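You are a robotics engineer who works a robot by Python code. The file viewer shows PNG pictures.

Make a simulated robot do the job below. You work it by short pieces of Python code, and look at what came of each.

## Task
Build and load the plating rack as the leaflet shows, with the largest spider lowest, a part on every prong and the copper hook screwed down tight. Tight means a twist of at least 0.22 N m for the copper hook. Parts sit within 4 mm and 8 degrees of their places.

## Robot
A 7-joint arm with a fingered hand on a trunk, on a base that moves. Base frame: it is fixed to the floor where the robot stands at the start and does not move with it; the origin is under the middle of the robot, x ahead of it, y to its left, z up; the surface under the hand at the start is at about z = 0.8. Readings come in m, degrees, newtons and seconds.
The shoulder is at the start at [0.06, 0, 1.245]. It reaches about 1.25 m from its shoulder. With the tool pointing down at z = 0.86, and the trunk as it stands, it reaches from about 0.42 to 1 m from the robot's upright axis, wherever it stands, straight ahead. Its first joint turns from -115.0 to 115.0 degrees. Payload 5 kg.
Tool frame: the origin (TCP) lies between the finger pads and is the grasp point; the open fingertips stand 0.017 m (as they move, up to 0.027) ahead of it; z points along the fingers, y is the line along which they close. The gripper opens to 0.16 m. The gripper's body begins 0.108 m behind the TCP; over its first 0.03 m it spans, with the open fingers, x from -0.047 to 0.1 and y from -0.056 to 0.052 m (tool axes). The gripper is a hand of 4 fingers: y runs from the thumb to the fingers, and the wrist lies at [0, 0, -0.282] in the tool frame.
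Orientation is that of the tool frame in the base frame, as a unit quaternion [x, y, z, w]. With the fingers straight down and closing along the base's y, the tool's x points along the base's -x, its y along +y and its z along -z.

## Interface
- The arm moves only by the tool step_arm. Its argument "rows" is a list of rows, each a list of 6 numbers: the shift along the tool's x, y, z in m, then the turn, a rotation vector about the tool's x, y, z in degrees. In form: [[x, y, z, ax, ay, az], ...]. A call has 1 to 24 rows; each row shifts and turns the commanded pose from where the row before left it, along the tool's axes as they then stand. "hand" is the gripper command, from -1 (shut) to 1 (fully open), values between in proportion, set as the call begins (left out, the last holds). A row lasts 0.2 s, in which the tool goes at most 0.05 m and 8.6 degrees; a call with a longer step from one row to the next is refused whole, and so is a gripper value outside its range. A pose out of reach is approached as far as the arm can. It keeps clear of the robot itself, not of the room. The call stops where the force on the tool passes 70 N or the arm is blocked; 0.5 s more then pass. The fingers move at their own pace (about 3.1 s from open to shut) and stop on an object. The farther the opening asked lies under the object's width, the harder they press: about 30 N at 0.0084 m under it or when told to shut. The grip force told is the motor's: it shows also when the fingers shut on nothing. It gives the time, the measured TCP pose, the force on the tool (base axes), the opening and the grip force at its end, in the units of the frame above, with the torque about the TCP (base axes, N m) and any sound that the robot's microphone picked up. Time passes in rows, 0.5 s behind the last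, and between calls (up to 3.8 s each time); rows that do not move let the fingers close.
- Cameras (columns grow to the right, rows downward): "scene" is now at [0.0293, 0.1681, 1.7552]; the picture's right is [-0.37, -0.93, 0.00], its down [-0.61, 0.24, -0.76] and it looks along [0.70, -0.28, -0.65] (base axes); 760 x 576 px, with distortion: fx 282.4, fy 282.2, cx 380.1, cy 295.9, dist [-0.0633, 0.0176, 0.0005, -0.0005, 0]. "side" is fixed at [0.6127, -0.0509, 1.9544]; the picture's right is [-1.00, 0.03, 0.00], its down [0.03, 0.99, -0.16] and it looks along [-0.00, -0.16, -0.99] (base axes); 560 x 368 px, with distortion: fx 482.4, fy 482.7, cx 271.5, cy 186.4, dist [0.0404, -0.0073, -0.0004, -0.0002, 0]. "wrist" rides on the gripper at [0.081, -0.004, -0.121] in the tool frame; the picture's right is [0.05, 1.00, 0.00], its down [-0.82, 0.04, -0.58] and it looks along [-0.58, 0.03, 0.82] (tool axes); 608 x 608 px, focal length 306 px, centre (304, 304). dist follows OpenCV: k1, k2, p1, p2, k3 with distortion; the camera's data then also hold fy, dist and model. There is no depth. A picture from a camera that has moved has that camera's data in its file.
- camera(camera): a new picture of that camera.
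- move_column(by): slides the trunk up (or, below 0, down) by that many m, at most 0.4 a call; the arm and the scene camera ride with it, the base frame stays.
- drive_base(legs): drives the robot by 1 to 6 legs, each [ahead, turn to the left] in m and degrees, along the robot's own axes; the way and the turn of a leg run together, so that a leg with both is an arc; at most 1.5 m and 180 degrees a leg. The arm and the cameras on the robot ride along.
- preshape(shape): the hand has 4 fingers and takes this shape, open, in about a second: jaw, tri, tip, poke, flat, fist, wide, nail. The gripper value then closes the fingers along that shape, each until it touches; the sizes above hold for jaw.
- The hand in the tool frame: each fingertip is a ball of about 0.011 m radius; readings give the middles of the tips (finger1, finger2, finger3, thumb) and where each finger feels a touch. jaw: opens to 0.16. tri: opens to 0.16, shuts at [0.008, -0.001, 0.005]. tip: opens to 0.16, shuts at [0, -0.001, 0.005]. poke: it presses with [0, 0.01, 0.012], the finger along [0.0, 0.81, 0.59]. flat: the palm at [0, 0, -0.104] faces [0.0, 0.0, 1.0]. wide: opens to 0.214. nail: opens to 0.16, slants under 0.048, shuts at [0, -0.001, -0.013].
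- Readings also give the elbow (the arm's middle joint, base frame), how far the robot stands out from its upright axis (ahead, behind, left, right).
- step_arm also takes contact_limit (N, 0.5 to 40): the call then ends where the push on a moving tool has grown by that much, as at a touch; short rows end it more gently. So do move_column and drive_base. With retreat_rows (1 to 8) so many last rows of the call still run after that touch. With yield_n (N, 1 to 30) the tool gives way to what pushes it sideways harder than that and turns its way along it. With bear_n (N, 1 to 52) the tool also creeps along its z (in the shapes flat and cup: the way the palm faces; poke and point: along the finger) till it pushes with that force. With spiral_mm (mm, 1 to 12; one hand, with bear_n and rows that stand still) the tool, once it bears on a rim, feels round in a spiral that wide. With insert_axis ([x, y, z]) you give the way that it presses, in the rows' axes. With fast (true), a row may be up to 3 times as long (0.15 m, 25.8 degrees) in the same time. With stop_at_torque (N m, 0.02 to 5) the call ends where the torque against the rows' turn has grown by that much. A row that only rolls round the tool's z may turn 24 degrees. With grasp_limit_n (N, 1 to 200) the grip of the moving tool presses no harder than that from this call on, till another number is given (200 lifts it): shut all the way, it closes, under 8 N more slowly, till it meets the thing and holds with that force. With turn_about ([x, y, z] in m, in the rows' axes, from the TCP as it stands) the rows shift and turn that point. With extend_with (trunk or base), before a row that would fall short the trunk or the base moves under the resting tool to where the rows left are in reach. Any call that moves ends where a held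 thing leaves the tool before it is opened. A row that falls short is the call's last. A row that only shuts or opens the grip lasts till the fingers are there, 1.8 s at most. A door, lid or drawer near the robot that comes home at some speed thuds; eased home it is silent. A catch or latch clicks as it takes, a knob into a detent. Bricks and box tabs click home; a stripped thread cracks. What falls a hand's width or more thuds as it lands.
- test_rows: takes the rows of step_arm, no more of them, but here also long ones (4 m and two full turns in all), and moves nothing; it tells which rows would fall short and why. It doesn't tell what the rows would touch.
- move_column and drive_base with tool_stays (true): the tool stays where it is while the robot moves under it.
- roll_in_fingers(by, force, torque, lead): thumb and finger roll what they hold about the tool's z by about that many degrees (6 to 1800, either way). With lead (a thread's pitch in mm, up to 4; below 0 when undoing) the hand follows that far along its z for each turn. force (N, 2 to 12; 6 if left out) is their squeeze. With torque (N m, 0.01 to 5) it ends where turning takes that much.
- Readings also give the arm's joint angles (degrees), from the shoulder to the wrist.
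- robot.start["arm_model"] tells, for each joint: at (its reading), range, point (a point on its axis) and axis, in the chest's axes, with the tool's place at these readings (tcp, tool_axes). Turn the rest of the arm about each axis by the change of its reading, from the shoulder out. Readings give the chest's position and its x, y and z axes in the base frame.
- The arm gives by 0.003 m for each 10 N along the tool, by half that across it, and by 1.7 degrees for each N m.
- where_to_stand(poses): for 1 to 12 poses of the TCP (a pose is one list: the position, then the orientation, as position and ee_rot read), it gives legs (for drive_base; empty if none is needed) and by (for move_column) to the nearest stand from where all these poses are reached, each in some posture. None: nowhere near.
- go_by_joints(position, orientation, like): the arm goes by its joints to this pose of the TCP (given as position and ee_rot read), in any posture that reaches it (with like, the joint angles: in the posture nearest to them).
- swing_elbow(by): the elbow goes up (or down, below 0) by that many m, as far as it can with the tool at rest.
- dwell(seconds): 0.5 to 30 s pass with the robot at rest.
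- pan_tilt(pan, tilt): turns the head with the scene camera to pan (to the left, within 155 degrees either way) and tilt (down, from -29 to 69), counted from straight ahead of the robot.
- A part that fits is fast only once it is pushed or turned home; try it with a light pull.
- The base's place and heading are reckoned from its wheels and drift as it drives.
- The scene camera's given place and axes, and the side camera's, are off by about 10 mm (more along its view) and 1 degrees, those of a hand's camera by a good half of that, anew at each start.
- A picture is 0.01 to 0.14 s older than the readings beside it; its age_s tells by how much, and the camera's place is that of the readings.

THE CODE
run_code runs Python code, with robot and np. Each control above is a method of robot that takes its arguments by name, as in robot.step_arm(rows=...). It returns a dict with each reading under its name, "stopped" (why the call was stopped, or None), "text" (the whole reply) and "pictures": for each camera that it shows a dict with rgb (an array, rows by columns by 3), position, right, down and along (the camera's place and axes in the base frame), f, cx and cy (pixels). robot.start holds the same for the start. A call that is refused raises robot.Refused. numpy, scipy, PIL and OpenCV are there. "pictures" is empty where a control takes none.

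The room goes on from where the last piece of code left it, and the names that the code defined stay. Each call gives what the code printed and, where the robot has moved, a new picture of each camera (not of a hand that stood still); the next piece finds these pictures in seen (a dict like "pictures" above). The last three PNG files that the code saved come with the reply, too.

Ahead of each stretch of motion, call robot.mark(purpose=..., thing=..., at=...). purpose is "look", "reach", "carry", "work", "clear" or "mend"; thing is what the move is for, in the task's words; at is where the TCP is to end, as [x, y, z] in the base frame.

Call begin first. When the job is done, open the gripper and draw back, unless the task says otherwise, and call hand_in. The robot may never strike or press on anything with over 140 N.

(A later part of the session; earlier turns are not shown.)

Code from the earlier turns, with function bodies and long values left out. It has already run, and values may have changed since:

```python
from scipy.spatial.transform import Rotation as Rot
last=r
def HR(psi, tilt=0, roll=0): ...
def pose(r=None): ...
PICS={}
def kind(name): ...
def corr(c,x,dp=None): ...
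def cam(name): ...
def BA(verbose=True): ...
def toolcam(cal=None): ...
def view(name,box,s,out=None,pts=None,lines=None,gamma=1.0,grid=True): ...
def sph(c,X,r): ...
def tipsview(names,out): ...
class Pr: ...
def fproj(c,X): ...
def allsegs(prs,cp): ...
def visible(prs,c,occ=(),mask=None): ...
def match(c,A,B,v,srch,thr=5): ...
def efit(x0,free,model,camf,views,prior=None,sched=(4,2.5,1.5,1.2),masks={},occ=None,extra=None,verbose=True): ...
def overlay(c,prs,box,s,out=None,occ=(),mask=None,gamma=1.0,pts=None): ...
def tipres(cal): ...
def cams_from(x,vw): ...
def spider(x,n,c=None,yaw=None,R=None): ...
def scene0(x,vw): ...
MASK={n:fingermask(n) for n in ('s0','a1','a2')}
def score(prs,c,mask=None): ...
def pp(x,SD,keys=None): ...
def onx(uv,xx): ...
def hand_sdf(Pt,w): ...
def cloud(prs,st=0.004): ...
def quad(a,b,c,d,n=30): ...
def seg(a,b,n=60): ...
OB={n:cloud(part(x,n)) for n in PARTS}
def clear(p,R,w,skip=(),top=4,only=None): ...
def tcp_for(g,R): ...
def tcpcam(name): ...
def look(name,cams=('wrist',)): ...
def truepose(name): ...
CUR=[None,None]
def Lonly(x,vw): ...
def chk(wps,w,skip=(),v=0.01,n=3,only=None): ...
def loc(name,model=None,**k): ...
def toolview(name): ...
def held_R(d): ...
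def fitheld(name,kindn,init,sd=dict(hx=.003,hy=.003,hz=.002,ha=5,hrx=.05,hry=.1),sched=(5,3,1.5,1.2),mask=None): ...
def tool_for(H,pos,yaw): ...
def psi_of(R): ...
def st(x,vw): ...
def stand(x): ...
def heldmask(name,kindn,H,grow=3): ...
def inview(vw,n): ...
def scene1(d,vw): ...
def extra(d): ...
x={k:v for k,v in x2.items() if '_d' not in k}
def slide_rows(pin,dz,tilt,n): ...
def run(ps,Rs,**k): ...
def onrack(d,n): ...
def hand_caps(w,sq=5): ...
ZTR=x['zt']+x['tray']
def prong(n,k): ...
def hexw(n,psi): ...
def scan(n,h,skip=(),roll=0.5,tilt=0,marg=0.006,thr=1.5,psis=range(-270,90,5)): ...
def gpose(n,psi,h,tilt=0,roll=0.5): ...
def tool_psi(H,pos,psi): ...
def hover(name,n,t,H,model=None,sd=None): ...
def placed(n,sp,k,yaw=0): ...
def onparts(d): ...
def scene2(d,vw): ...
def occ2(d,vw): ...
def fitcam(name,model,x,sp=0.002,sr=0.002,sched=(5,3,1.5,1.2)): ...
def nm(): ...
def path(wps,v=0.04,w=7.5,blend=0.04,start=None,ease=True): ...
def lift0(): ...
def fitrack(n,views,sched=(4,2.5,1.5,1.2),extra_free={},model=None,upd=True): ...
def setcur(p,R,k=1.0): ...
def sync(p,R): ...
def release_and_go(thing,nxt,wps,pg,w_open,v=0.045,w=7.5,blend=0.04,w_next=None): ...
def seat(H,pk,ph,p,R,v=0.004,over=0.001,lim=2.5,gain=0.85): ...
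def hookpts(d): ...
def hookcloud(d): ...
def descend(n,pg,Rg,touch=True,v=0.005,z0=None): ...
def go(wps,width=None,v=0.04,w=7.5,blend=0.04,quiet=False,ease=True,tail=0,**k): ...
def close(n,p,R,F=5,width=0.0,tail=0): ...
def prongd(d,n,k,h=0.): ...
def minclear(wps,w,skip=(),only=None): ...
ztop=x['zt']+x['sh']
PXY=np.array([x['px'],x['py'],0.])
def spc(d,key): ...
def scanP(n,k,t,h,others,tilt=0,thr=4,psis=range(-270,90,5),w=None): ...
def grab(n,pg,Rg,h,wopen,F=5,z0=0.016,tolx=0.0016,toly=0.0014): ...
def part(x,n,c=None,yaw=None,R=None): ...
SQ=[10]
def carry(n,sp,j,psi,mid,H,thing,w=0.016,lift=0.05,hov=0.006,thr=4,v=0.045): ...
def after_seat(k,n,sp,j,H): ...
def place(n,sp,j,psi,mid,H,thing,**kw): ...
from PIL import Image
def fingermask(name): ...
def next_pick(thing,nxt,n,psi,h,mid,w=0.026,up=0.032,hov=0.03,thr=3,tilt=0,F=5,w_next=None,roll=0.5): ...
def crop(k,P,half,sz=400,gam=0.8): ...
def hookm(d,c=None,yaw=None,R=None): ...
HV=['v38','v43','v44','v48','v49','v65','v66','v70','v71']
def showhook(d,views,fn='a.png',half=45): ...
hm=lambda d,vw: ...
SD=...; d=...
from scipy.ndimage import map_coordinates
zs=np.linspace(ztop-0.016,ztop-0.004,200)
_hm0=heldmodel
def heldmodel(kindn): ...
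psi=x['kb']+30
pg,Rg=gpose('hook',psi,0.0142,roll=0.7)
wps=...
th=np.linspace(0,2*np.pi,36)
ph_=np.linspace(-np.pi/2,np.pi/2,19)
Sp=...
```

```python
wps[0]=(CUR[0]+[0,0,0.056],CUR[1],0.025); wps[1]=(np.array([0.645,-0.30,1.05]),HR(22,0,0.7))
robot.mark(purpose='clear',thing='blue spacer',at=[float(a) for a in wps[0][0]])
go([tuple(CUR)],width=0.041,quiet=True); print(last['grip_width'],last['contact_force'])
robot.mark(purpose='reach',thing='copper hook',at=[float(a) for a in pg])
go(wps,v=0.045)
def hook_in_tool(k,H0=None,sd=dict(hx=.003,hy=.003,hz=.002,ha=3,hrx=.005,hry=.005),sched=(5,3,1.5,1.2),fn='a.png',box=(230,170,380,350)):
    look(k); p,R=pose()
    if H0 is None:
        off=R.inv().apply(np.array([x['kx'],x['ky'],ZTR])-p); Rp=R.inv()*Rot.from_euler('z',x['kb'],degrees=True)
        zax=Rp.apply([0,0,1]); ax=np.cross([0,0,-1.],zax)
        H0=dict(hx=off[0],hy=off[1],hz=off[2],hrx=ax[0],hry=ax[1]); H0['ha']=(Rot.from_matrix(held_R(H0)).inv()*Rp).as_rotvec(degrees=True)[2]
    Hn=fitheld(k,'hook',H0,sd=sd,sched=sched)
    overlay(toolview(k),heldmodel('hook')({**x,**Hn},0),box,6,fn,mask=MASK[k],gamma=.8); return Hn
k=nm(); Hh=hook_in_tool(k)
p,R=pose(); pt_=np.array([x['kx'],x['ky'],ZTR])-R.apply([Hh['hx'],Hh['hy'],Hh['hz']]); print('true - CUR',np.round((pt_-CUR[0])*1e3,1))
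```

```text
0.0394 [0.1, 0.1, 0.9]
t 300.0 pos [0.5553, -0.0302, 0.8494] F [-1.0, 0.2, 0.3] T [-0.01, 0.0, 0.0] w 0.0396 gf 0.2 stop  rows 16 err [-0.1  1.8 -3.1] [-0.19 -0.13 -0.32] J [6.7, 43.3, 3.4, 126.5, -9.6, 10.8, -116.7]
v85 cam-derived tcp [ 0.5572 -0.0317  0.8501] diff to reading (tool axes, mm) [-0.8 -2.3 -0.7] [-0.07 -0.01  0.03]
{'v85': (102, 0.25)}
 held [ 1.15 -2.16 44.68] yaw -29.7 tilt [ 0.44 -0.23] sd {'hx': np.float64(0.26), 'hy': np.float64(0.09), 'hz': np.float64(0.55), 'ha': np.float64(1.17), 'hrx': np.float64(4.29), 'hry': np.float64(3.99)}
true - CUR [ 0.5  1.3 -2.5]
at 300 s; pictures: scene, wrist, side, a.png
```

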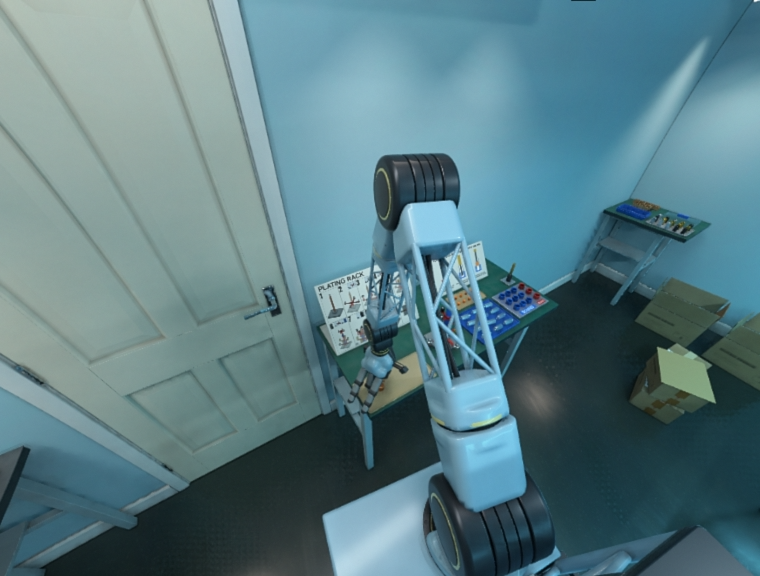

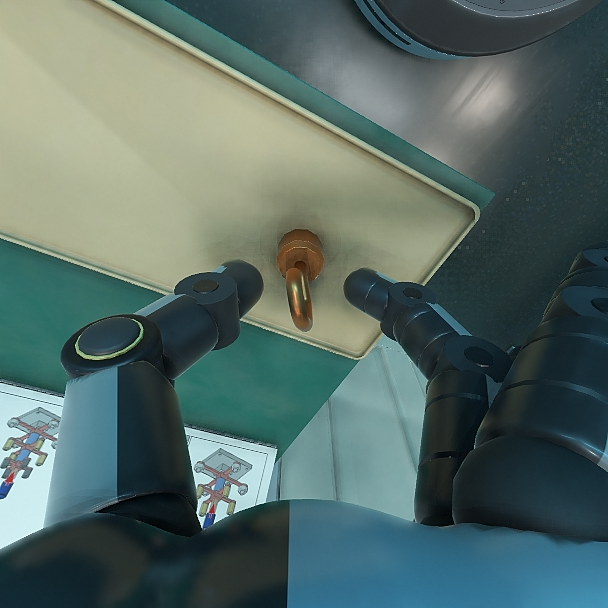

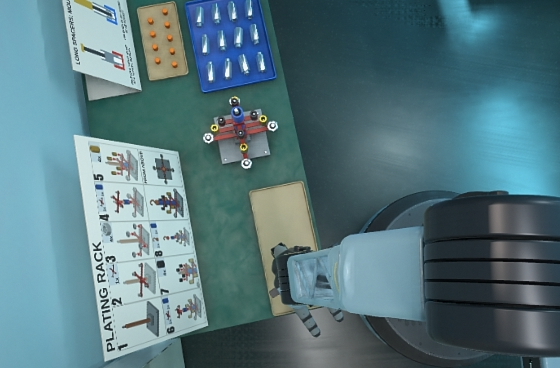

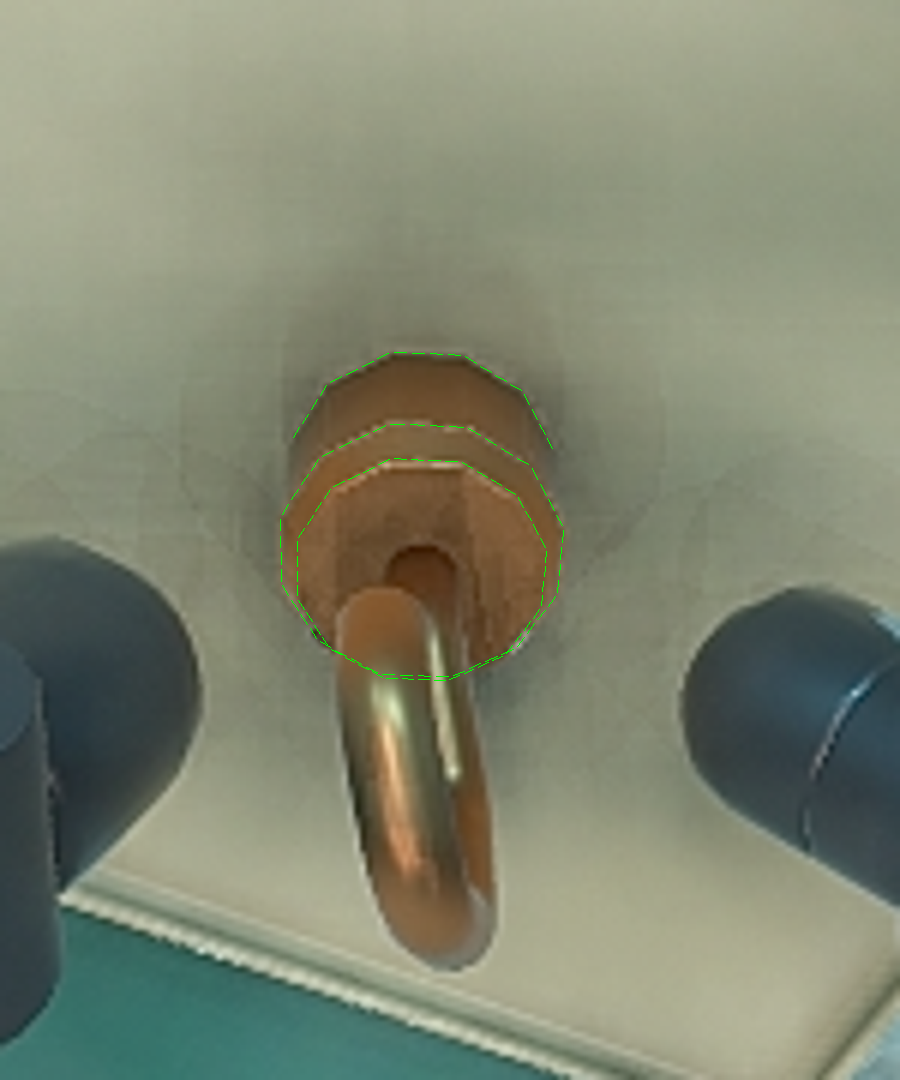

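```python
c=CUR[0].copy(); sync(pt_,R); CUR[0]=c+np.array([0.6,0.6,1.0])*(pt_-c)
go([(pg+[0,0,0.012],Rg),(pg+[0,0,-0.0006],Rg)],v=0.006,contact_limit=2.0,blend=0.004)
k=nm(); Hh=hook_in_tool(k,box=(230,200,380,380))
```

```text
t 301.7 pos [0.5544, -0.0311, 0.8265] F [-0.3, -0.3, 0.2] T [-0.03, 0.03, 0.01] w 0.0396 gf 0.1 stop  rows 6 err [-1.   0.9  2.6] [-0.19 -0.13 -0.32] J [6.3, 46.2, 2.8, 125.8, -10.2, 8.5, -116.3]
v86 cam-derived tcp [ 0.5562 -0.032   0.825 ] diff to reading (tool axes, mm) [-1.  -1.8  1.5] [-0.02 -0.03 -0.07]
{'v86': (98, 0.26)}
 held [-0.91 -1.57 21.34] yaw -30.2 tilt [ 0.5  -0.35] sd {'hx': np.float64(0.24), 'hy': np.float64(0.09), 'hz': np.float64(0.43), 'ha': np.float64(1.05), 'hrx': np.float64(4.15), 'hry': np.float64(3.85)}
at 302 s; pictures: scene, wrist, side, a.png
```

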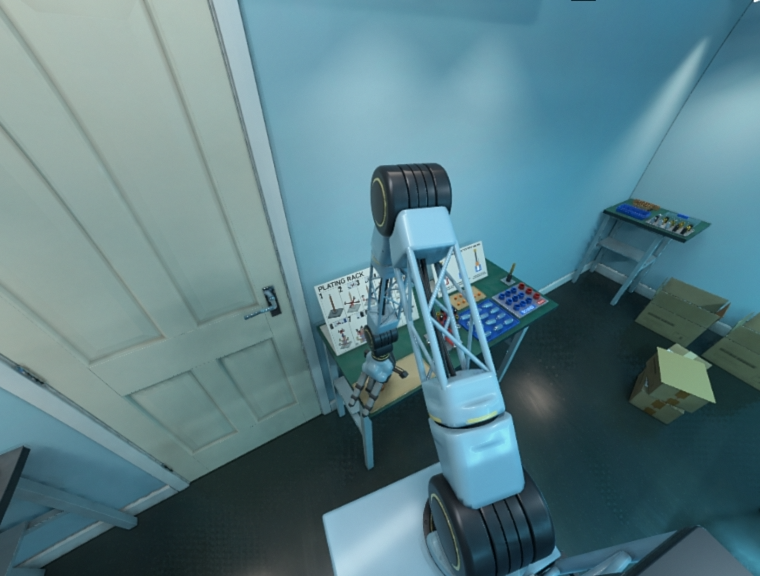

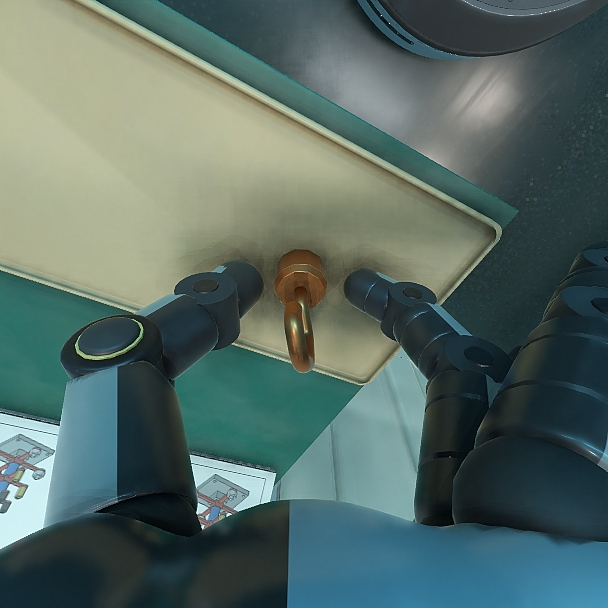

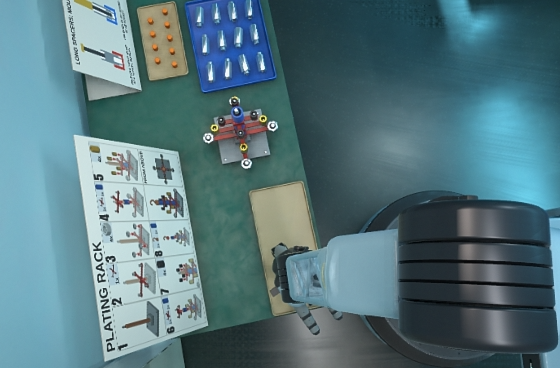

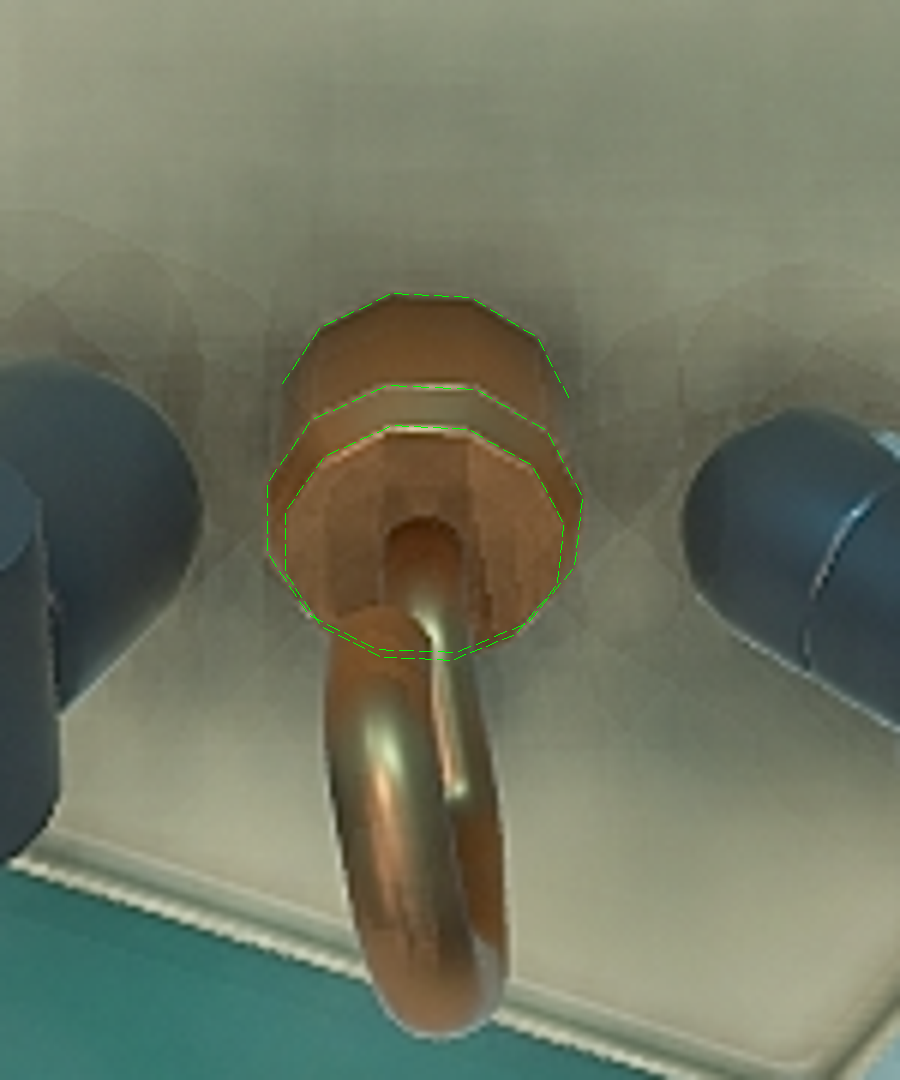

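```python
p,R=pose(); pt_=np.array([x['kx'],x['ky'],ZTR])-R.apply([Hh['hx'],Hh['hy'],Hh['hz']]); sync(pt_,R)
go([(CUR[0]+R.apply([-0.0007,-0.0007,0.0026]),CUR[1])],contact_limit=2.0)
k=nm(); Hh=hook_in_tool(k,box=(230,200,380,380))
if Hh['hz']<0.0198 and abs(Hh['hx'])<0.0015:
    go([tuple(CUR)],width=0.0,grasp_limit_n=12,tail=1); print(last['fingertips']); OB.pop('hook'); SQ[0]=10
    k=nm(); H=hook_in_tool(k,Hh,sd=dict(hx=.002,hy=.002,hz=.001,ha=4,hrx=.03,hry=.03),sched=(3,1.5,1.2),box=(230,200,380,380))
```

```text
t 302.3 pos [0.5553, -0.0311, 0.8243] F [0.0, -0.5, -0.6] T [0.0, 0.06, -0.01] w 0.0396 gf 0.1 stop  rows 1 err [-0.1  1.2  0.3] [-0.13 -0.09 -0.23] J [6.3, 46.5, 2.7, 125.6, -10.2, 8.4, -116.2]
v87 cam-derived tcp [ 0.5548 -0.0318  0.8227] diff to reading (tool axes, mm) [ 0.8 -0.3  1.6] [-0.14  0.07 -0.06]
{'v87': (101, 0.24)}
 held [-0.48 -0.79 18.84] yaw -30.0 tilt [ 0.48 -0.4 ] sd {'hx': np.float64(0.24), 'hy': np.float64(0.08), 'hz': np.float64(0.41), 'ha': np.float64(1.03), 'hrx': np.float64(4.09), 'hry': np.float64(3.8)}
t 304.0 pos [0.5555, -0.0311, 0.8241] F [-0.5, 0.7, 0.9] T [0.02, 0.02, -0.02] w 0.0216 gf 11.7 stop  rows 2 err [0.1 1.2 0.1] [-0.13 -0.09 -0.23] J [6.3, 46.5, 2.7, 125.6, -10.2, 8.4, -116.2]
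   ['mean force: [-0.16, 0.05, 0.1]', 'touch: [-, [0.0013, 0.0119, 0.0043], -, [-0.0008, -0.0147, 0.0013]]']
[[0.03, 0.1084, -0.0031], [-0.0005, 0.0192, 0.0061], [-0.0298, 0.108, -0.0018], [0.0002, -0.0236, 0.0049]]
v88 cam-derived tcp [ 0.555  -0.0317  0.8225] diff to reading (tool axes, mm) [ 0.7 -0.3  1.6] [-0.11  0.03 -0.05]
{'v88': (73, 0.21)}
 held [ 0.09 -0.75 17.34] yaw -29.6 tilt [ 0.4  -1.04] sd {'hx': np.float64(0.27), 'hy': np.float64(0.15), 'hz': np.float64(0.49), 'ha': np.float64(1.26), 'hrx': np.float64(8.2), 'hry': np.float64(5.63)}
at 304 s; pictures: scene, wrist, side, a.png
```

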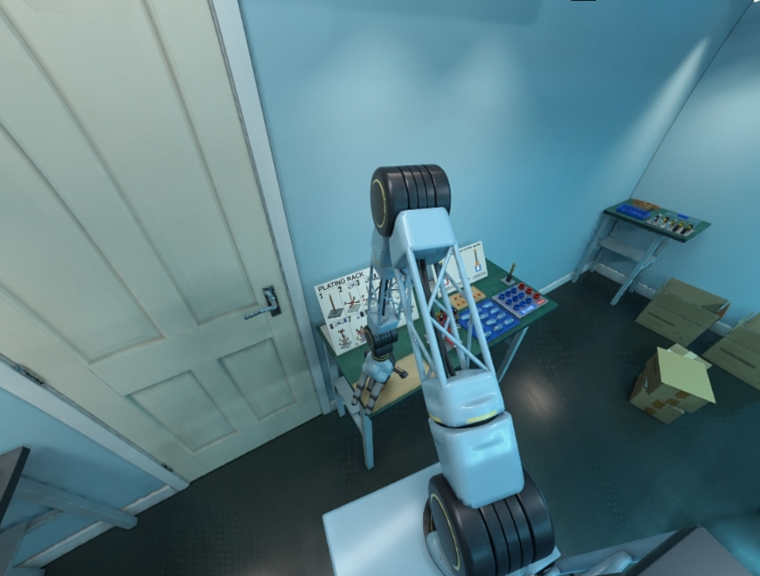

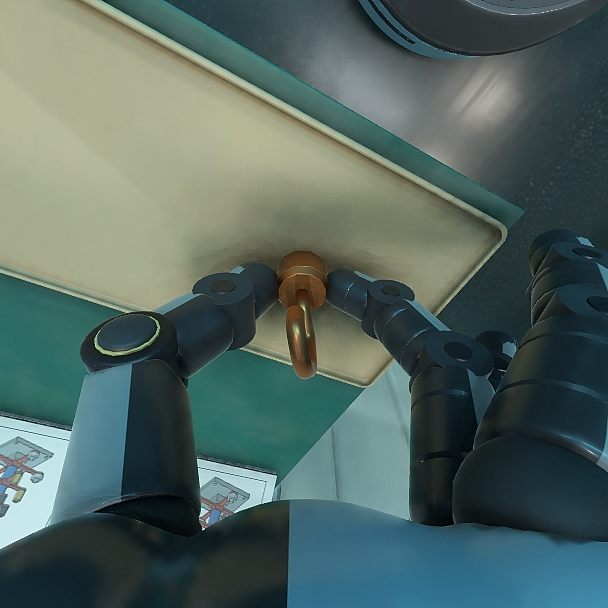

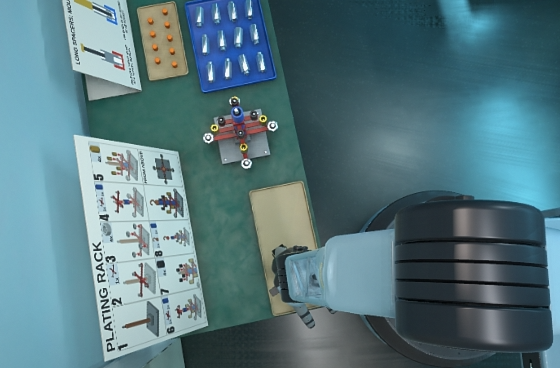

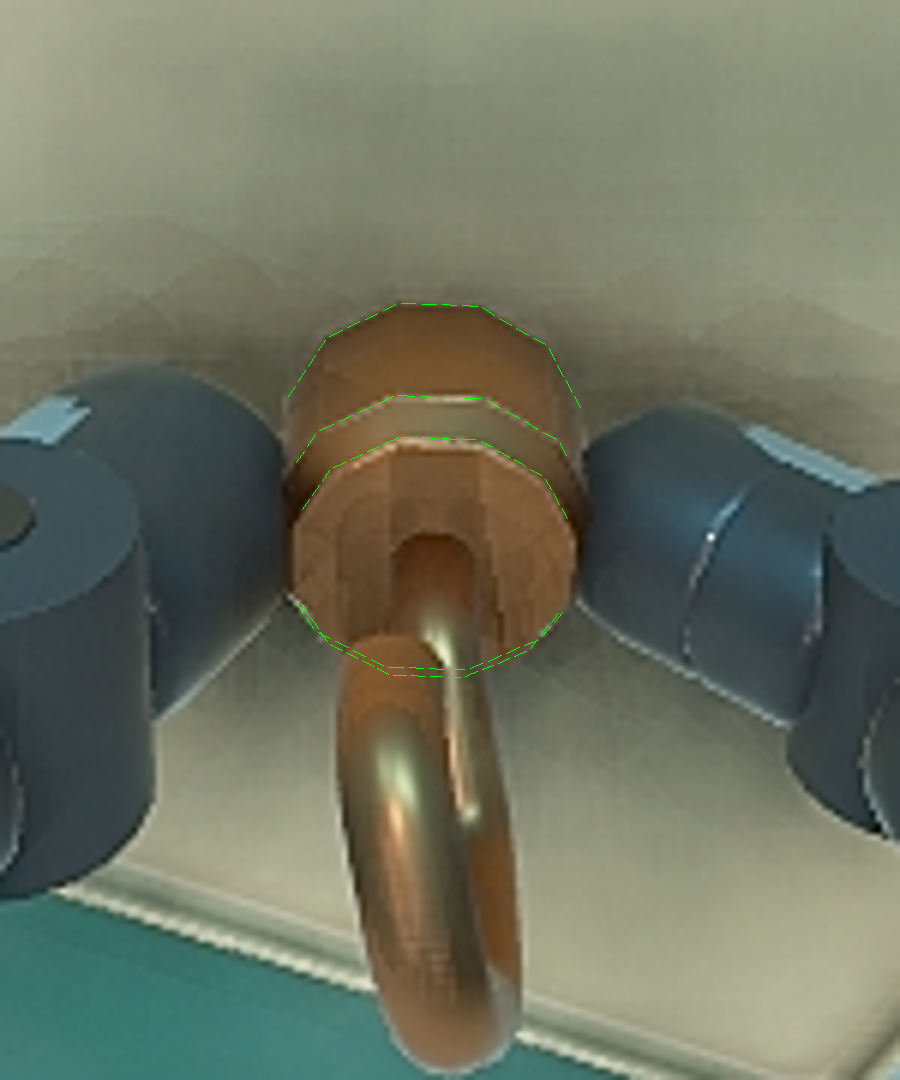

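```python
H0=dict(Hh); H0['hz']=0.01865
HS=dict(hx=.002,hy=.002,hz=.0001,ha=4,hrx=.02,hry=.02)
Hb=fitheld('v87','hook',H0,sd=HS,sched=(2,1.5,1.2))
H=fitheld('v88','hook',H0,sd=HS,sched=(2,1.5,1.2))
ims=[np.array(Image.fromarray(PICS[k_]['rgb']).crop((250,230,360,395)).resize((660,990),Image.BICUBIC)) for k_ in ('v87','v88')]
Image.fromarray(np.hstack(ims)).save('b.png')
```

```text
{'v87': (100, 0.23)}
 held [-0.59 -0.84 18.64] yaw -30.1 tilt [ 0.61 -1.1 ] sd {'hx': np.float64(0.12), 'hy': np.float64(0.12), 'hz': np.float64(0.1), 'ha': np.float64(1.04), 'hrx': np.float64(6.77), 'hry': np.float64(5.28)}
{'v88': (74, 0.26)}
 held [-0.48 -0.68 18.63] yaw -28.9 tilt [ 0.35 -0.73] sd {'hx': np.float64(0.12), 'hy': np.float64(0.15), 'hz': np.float64(0.1), 'ha': np.float64(1.31), 'hrx': np.float64(8.0), 'hry': np.float64(5.49)}
at 304 s; pictures: b.png
```

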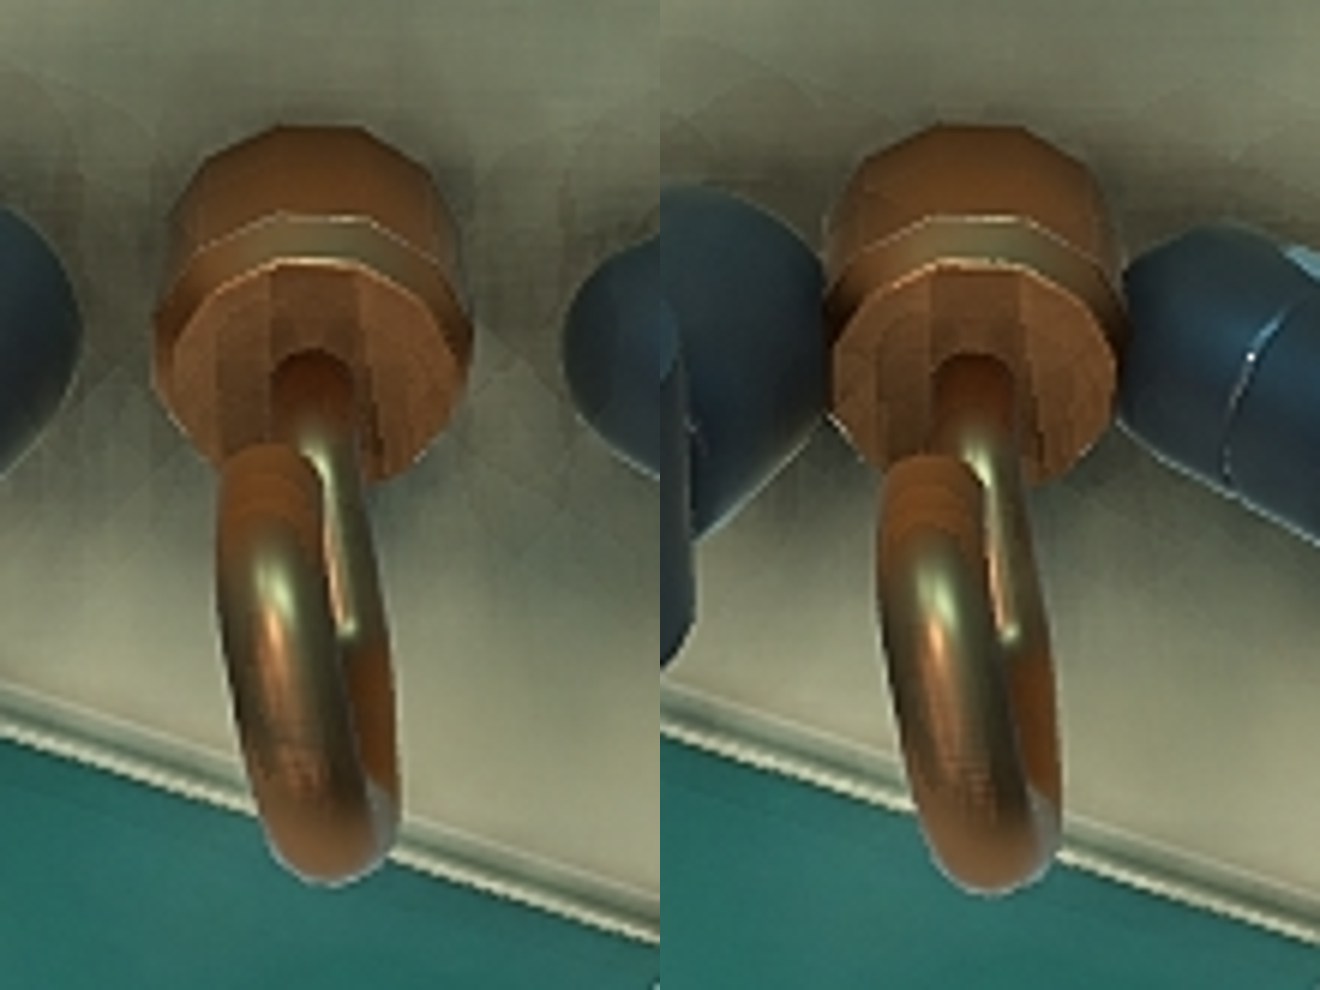

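```python
Rt=HR(32,0,0.2); pt=PXY+[0,0,ztop+0.007]-Rt.apply([H['hx'],H['hy'],H['hz']])
wps=[(CUR[0]+[0,0,0.016],CUR[1],0.010),(CUR[0]+[0.005,-0.01,0.10],CUR[1]),(np.array([0.635,-0.27,1.06]),Rt),(pt+[0,0,0.025],Rt),(pt,Rt,0.008)]
mc=minclear(wps,0.027,skip=('rim',)); print(mc)
assert mc[0]>5
robot.mark(purpose='carry',thing='copper hook',at=[float(a) for a in pt-[0,0,0.010]])
go(wps,v=0.04)
k=nm(); H,p,R=hover(k,'S','hook',H,sd=dict(hx=.001,hy=.001,hz=.0002,ha=3,hrx=.02,hry=.04))
hole=p+R.apply([H['hx'],H['hy'],H['hz']]); ax=R.apply(held_R(H)[:,2]); print('stud - hole',np.round((PXY+[0,0,ztop]-hole)*1e3,1),'axis',np.round(np.degrees(ax[:2]),1))
ims=[np.array(Image.fromarray(PICS[k_]['rgb']).crop((250,230,360,395)).resize((660,990),Image.BICUBIC)) for k_ in ('v88',k)]
Image.fromarray(np.hstack(ims)).save('b.png')
```

```text
(18.7, 'stand', 'thumb2', 52, 53)
t 308.1 pos [0.6749, -0.3696, 1.0377] F [-0.6, -0.6, -2.3] T [-0.05, 0.0, 0.0] w 0.0216 gf 11.8 stop  rows 18 err [ 4.3  0.4 -1.2] [-0.09  0.04  0.05] J [36.5, 39.6, 7.8, 93.5, -6.7, 47.5, -148.0]
   ['touch: [-, [0.0004, 0.0121, 0.0052], -, [0.0003, -0.0157, 0.0032]]']
v89 cam-derived tcp [ 0.675  -0.3709  1.0366] diff to reading (tool axes, mm) [ 0.6 -1.2  1.1] [-0.   -0.09  0.09]
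{'v89': (61, 0.29)}
 held [-0.55 -0.83 18.49] yaw -28.9 tilt [ 0.99 -0.28] sd {'hx': np.float64(0.18), 'hy': np.float64(0.16), 'hz': np.float64(0.19), 'ha': np.float64(1.32), 'hrx': np.float64(8.36), 'hry': np.float64(6.78)}
{'v89': (529, 0.45)}
 cam shift mm [0.56 0.31 1.44] deg [-0.03  0.2   0.12]
 true [ 0.675  -0.3705  1.0377] vs CUR [ 4.4 -0.6 -1.1] vs reading [ 0.1 -0.9  0. ] [-0.07  0.16  0.08]
stud - hole [-4.4  0.7 -6. ] axis [-0.5  0.6]
at 308 s; pictures: scene, wrist, side, a.png, b.png
```

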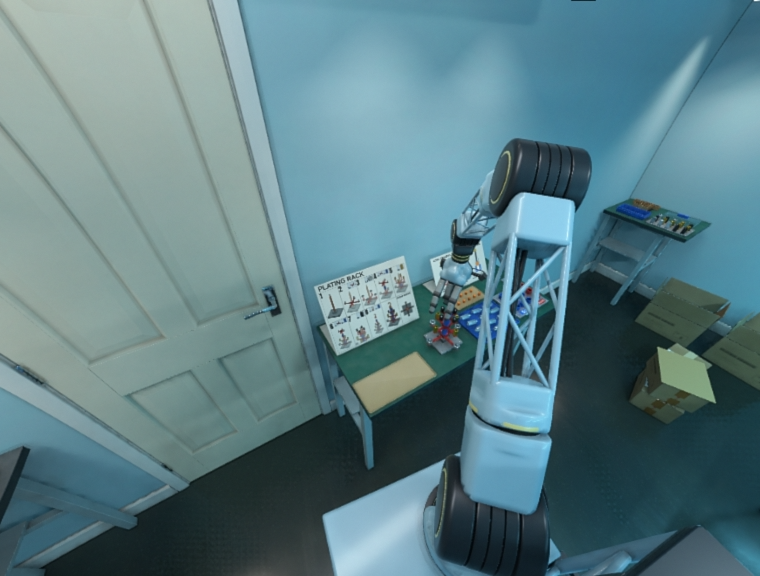

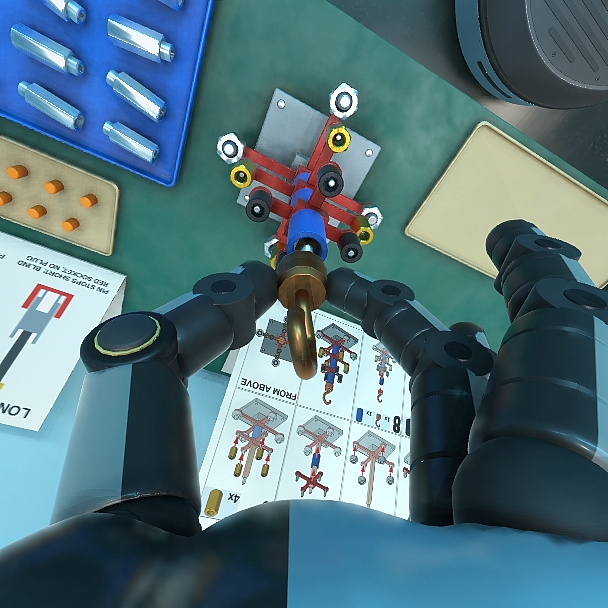

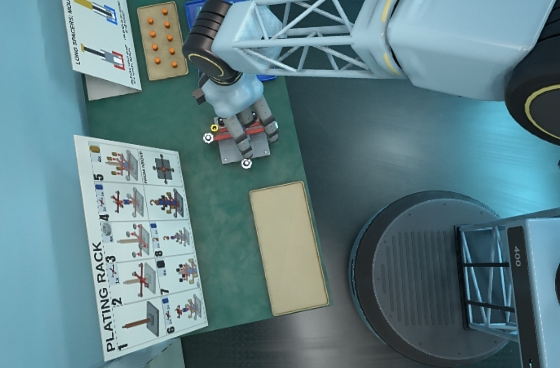

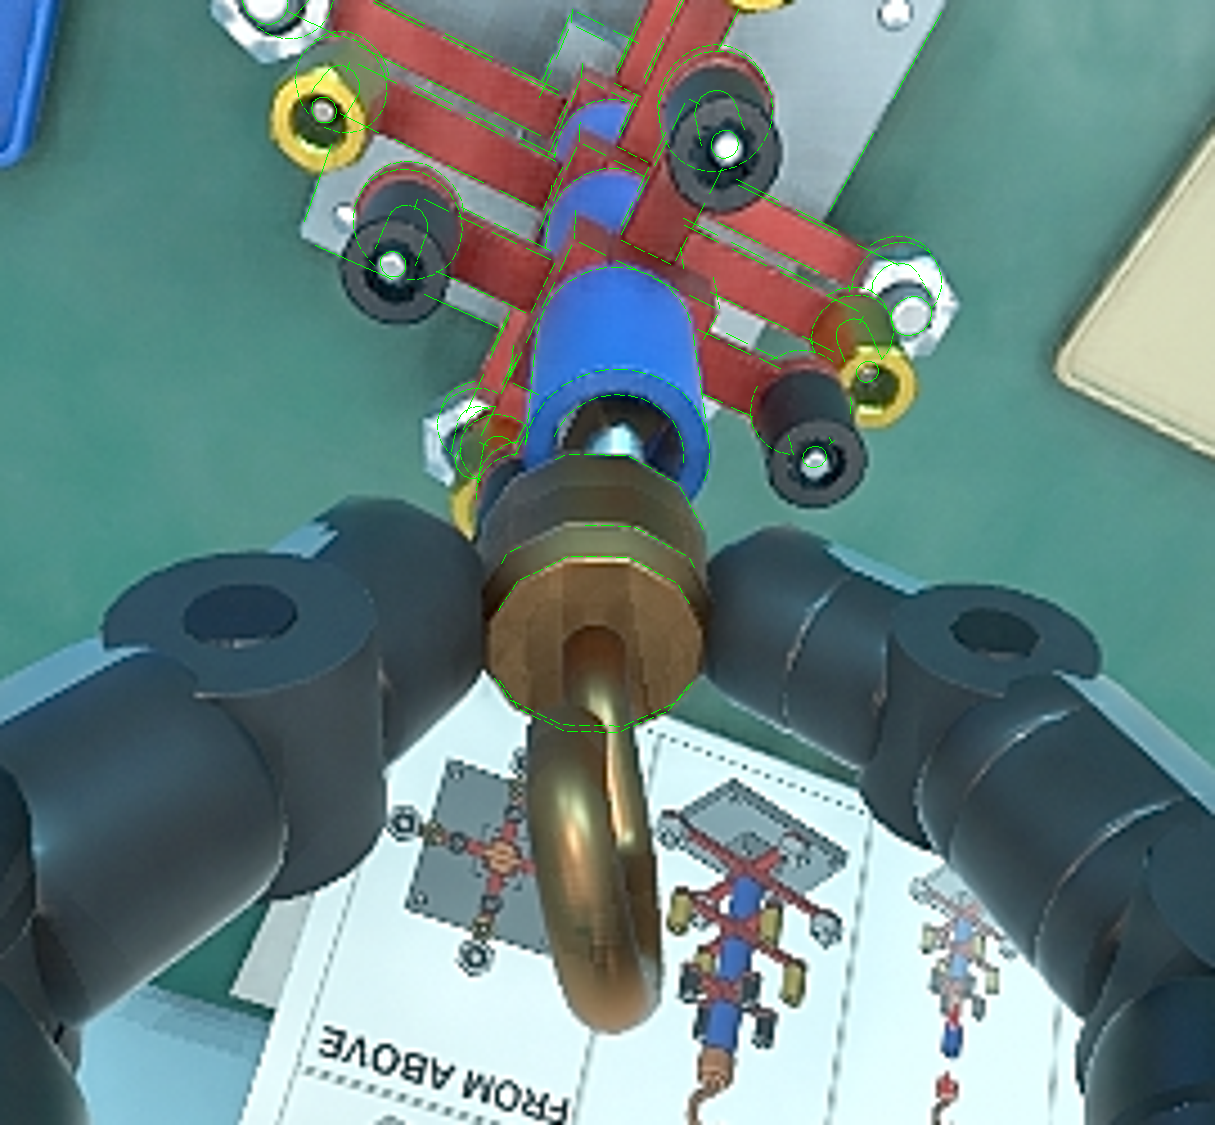

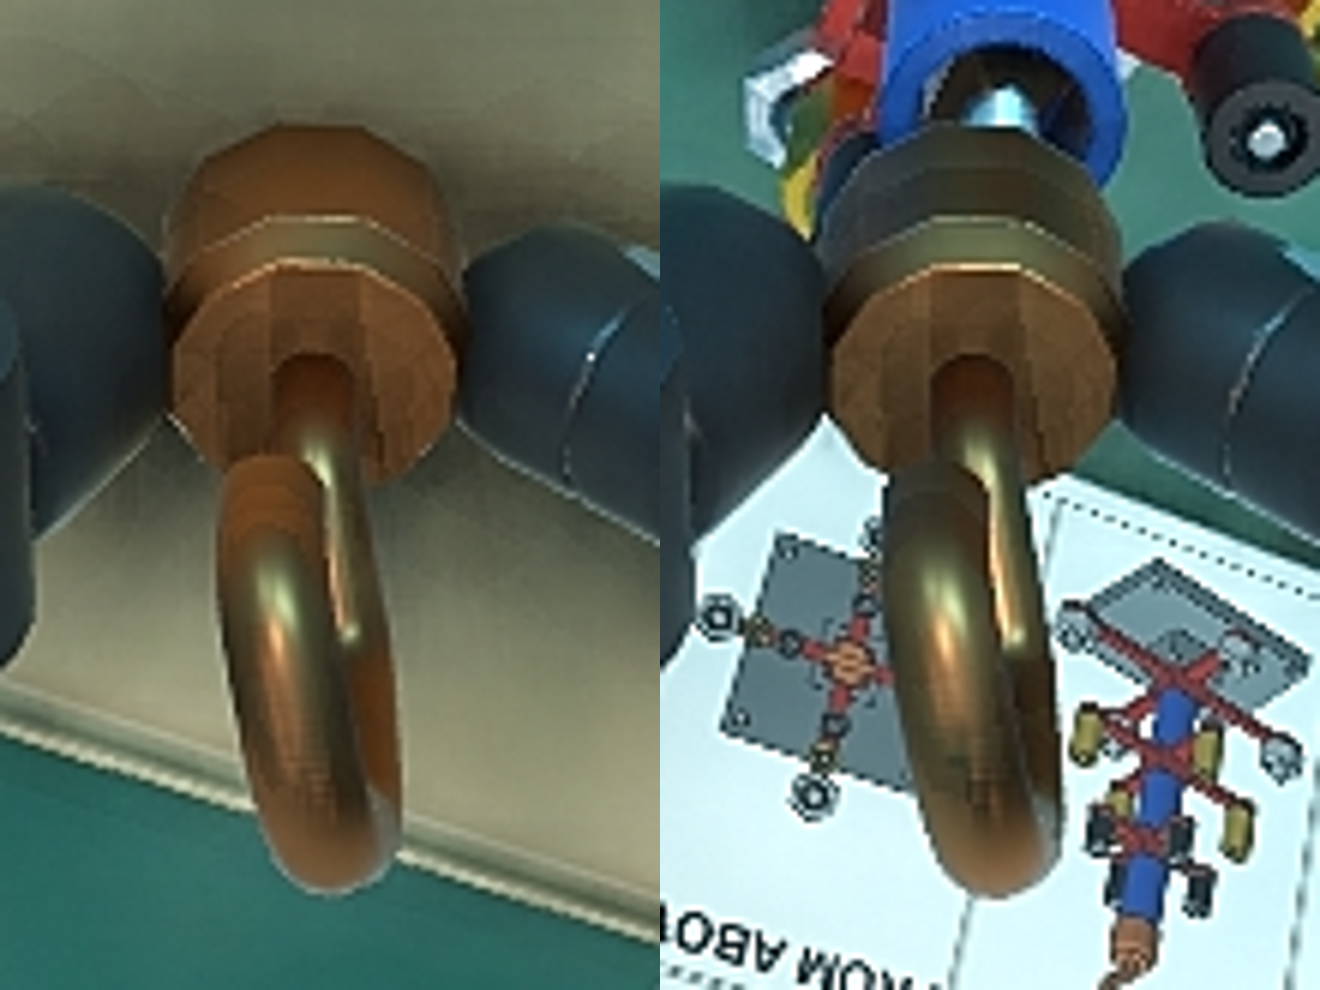

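```python
dv=PXY+[0,0,ztop+0.0022]-hole; dv[:2]*=0.85
sync(p,R); go([(CUR[0]+dv,CUR[1])],v=0.004)
k=nm(); H,p,R=hover(k,'S','hook',H,sd=dict(hx=.0005,hy=.0005,hz=.0001,ha=2,hrx=.01,hry=.01))
hole=p+R.apply([H['hx'],H['hy'],H['hz']]); ax=R.apply(held_R(H)[:,2]); print('stud - hole',np.round((PXY+[0,0,ztop]-hole)*1e3,1),'axis',np.round(np.degrees(ax[:2]),1))
```

```text
t 308.9 pos [0.6701, -0.3678, 1.0347] F [0.1, 0.3, -1.5] T [0.0, 0.0, 0.01] w 0.0216 gf 12.4 stop  rows 2 err [-1.1  2.2  0.8] [-0.07 -0.01  0.03] J [36.6, 39.5, 7.8, 94.3, -6.7, 46.8, -148.0]
   ['touch: [-, [0.0005, 0.0118, 0.005], -, [0.0003, -0.0154, 0.0028]]']
v90 cam-derived tcp [ 0.671  -0.3693  1.0337] diff to reading (tool axes, mm) [ 0.  -1.7  1. ] [ 0.01 -0.08  0.2 ]
{'v90': (61, 0.36)}
 held [-0.52 -0.89 18.45] yaw -29.4 tilt [ 1.13 -0.33] sd {'hx': np.float64(0.14), 'hy': np.float64(0.13), 'hz': np.float64(0.1), 'ha': np.float64(1.2), 'hrx': np.float64(6.56), 'hry': np.float64(5.71)}
{'v90': (510, 0.45)}
 cam shift mm [ 0.56 -0.22  0.59] deg [-0.09  0.15  0.16]
 true [ 0.6711 -0.3695  1.0341] vs CUR [-0.2  0.5  0.2] vs reading [ 1.  -1.7 -0.6] [-0.12  0.06 -0.01]
stud - hole [-0.5 -0.3 -2.4] axis [-0.7  0.8]
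at 309 s; pictures: scene, wrist, side, a.png
```

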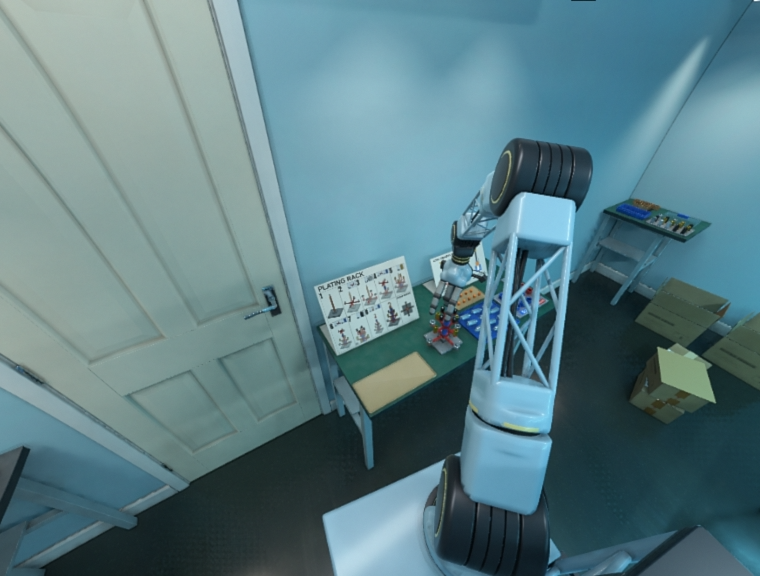

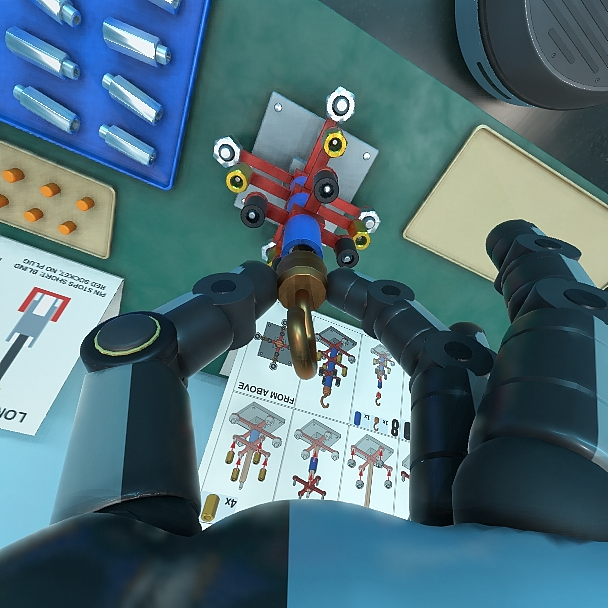

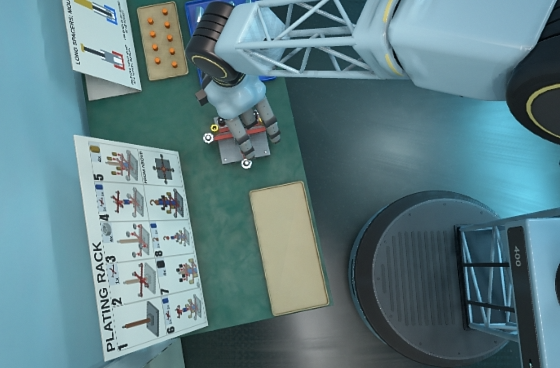

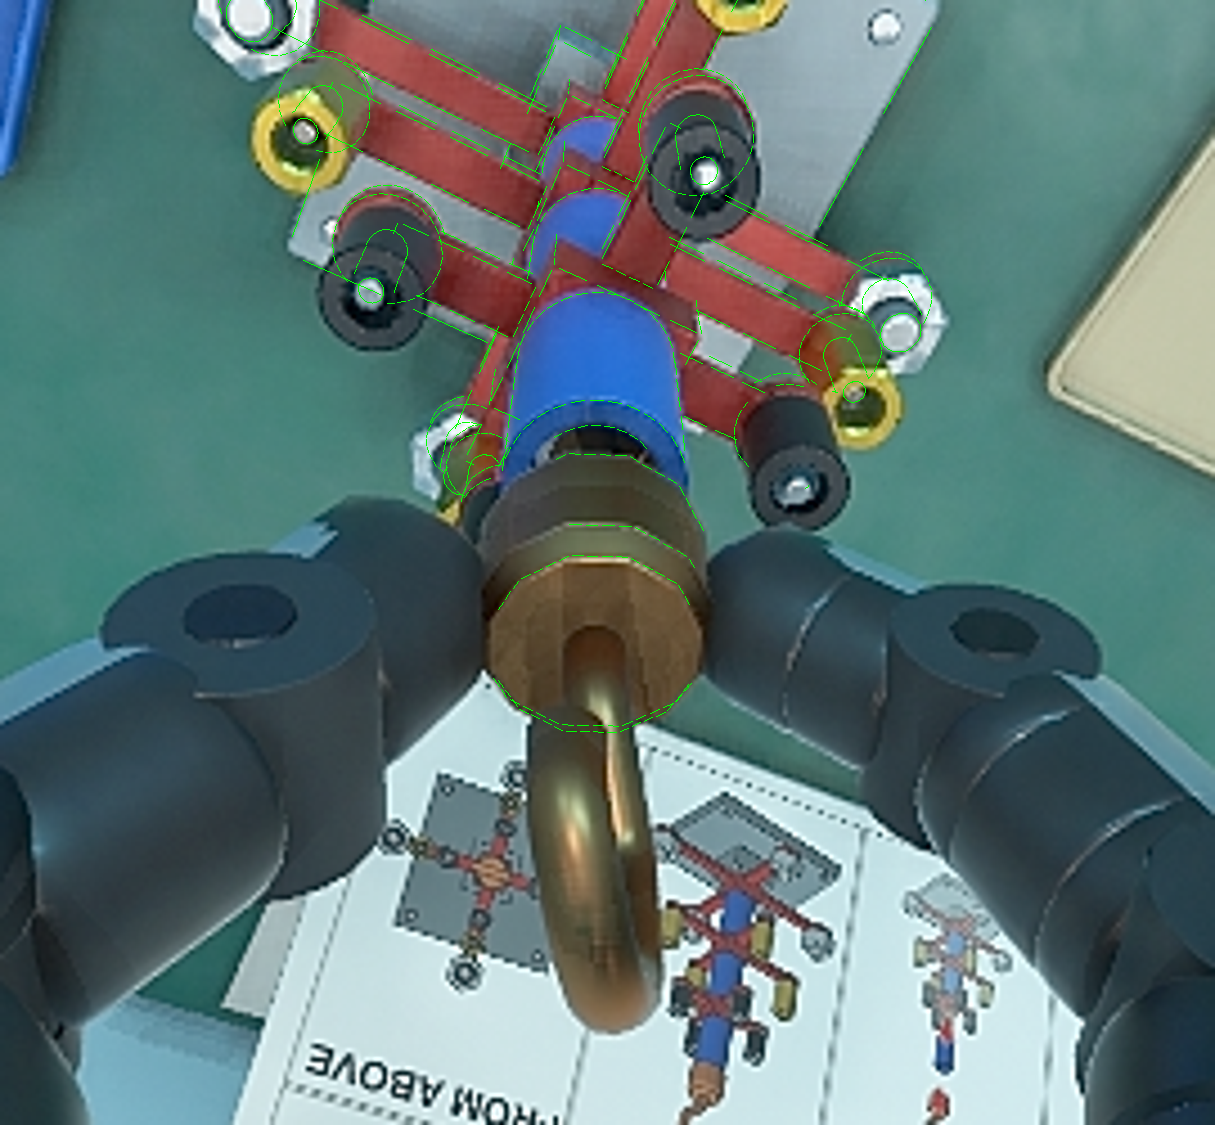

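```python
dv=PXY+[0,0,x['s3z']+0.040]-hole; dv[:2]*=0.7
sync(p,R); t=CUR[0]+dv
go([(np.r_[t[:2],CUR[0][2]-0.0015],CUR[1]),(t,CUR[1])],v=0.0018,contact_limit=3,blend=0.0005)
k=nm(); H,p,R=hover(k,'S','hook',H,sd=dict(hx=.0007,hy=.0007,hz=.0004,ha=2,hrx=.02,hry=.02))
hole=p+R.apply([H['hx'],H['hy'],H['hz']]); ax=R.apply(held_R(H)[:,2]); print('stud - hole',np.round((PXY+[0,0,ztop]-hole)*1e3,1),'axis',np.round(np.degrees(ax[:2]),1))
```

```text
t 310.4 pos [0.6686, -0.3692, 1.0291] F [-0.1, 0.9, 1.1] T [0.03, 0.0, 0.03] w 0.0215 gf 12.0 stop stopped in row 5: the force on the tool changed by as much as was asked; th rows 11 err [-2.1  0.5 11.8] [-0.03 -0.03  0.03] J [36.7, 39.6, 7.8, 94.6, -6.8, 46.3, -148.0]
   ['touch: [-, [0.0009, 0.0123, 0.0047], -, [0.0002, -0.0148, 0.0022]]']
v91 cam-derived tcp [ 0.6681 -0.3684  1.0297] diff to reading (tool axes, mm) [ 0.   1.  -0.6] [ 0.02 -0.04  0.15]
{'v91': (62, 0.2)}
 held [-0.8  -0.79 17.89] yaw -29.4 tilt [ 2.03 -1.44] sd {'hx': np.float64(0.23), 'hy': np.float64(0.16), 'hz': np.float64(0.32), 'ha': np.float64(1.12), 'hrx': np.float64(8.05), 'hry': np.float64(6.34)}
{'v91': (490, 0.44)}
 cam shift mm [ 1.56 -0.69  0.13] deg [-0.06  0.09  0.13]
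 true [ 0.6693 -0.369   1.0297] vs CUR [0.7 0.2 0.6] vs reading [0.7 0.2 0.6] [-0.09  0.01  0.01]
stud - hole [ 1.  -1.   1.5] axis [-2.1  0.9]
at 310 s; pictures: scene, wrist, side, a.png
```

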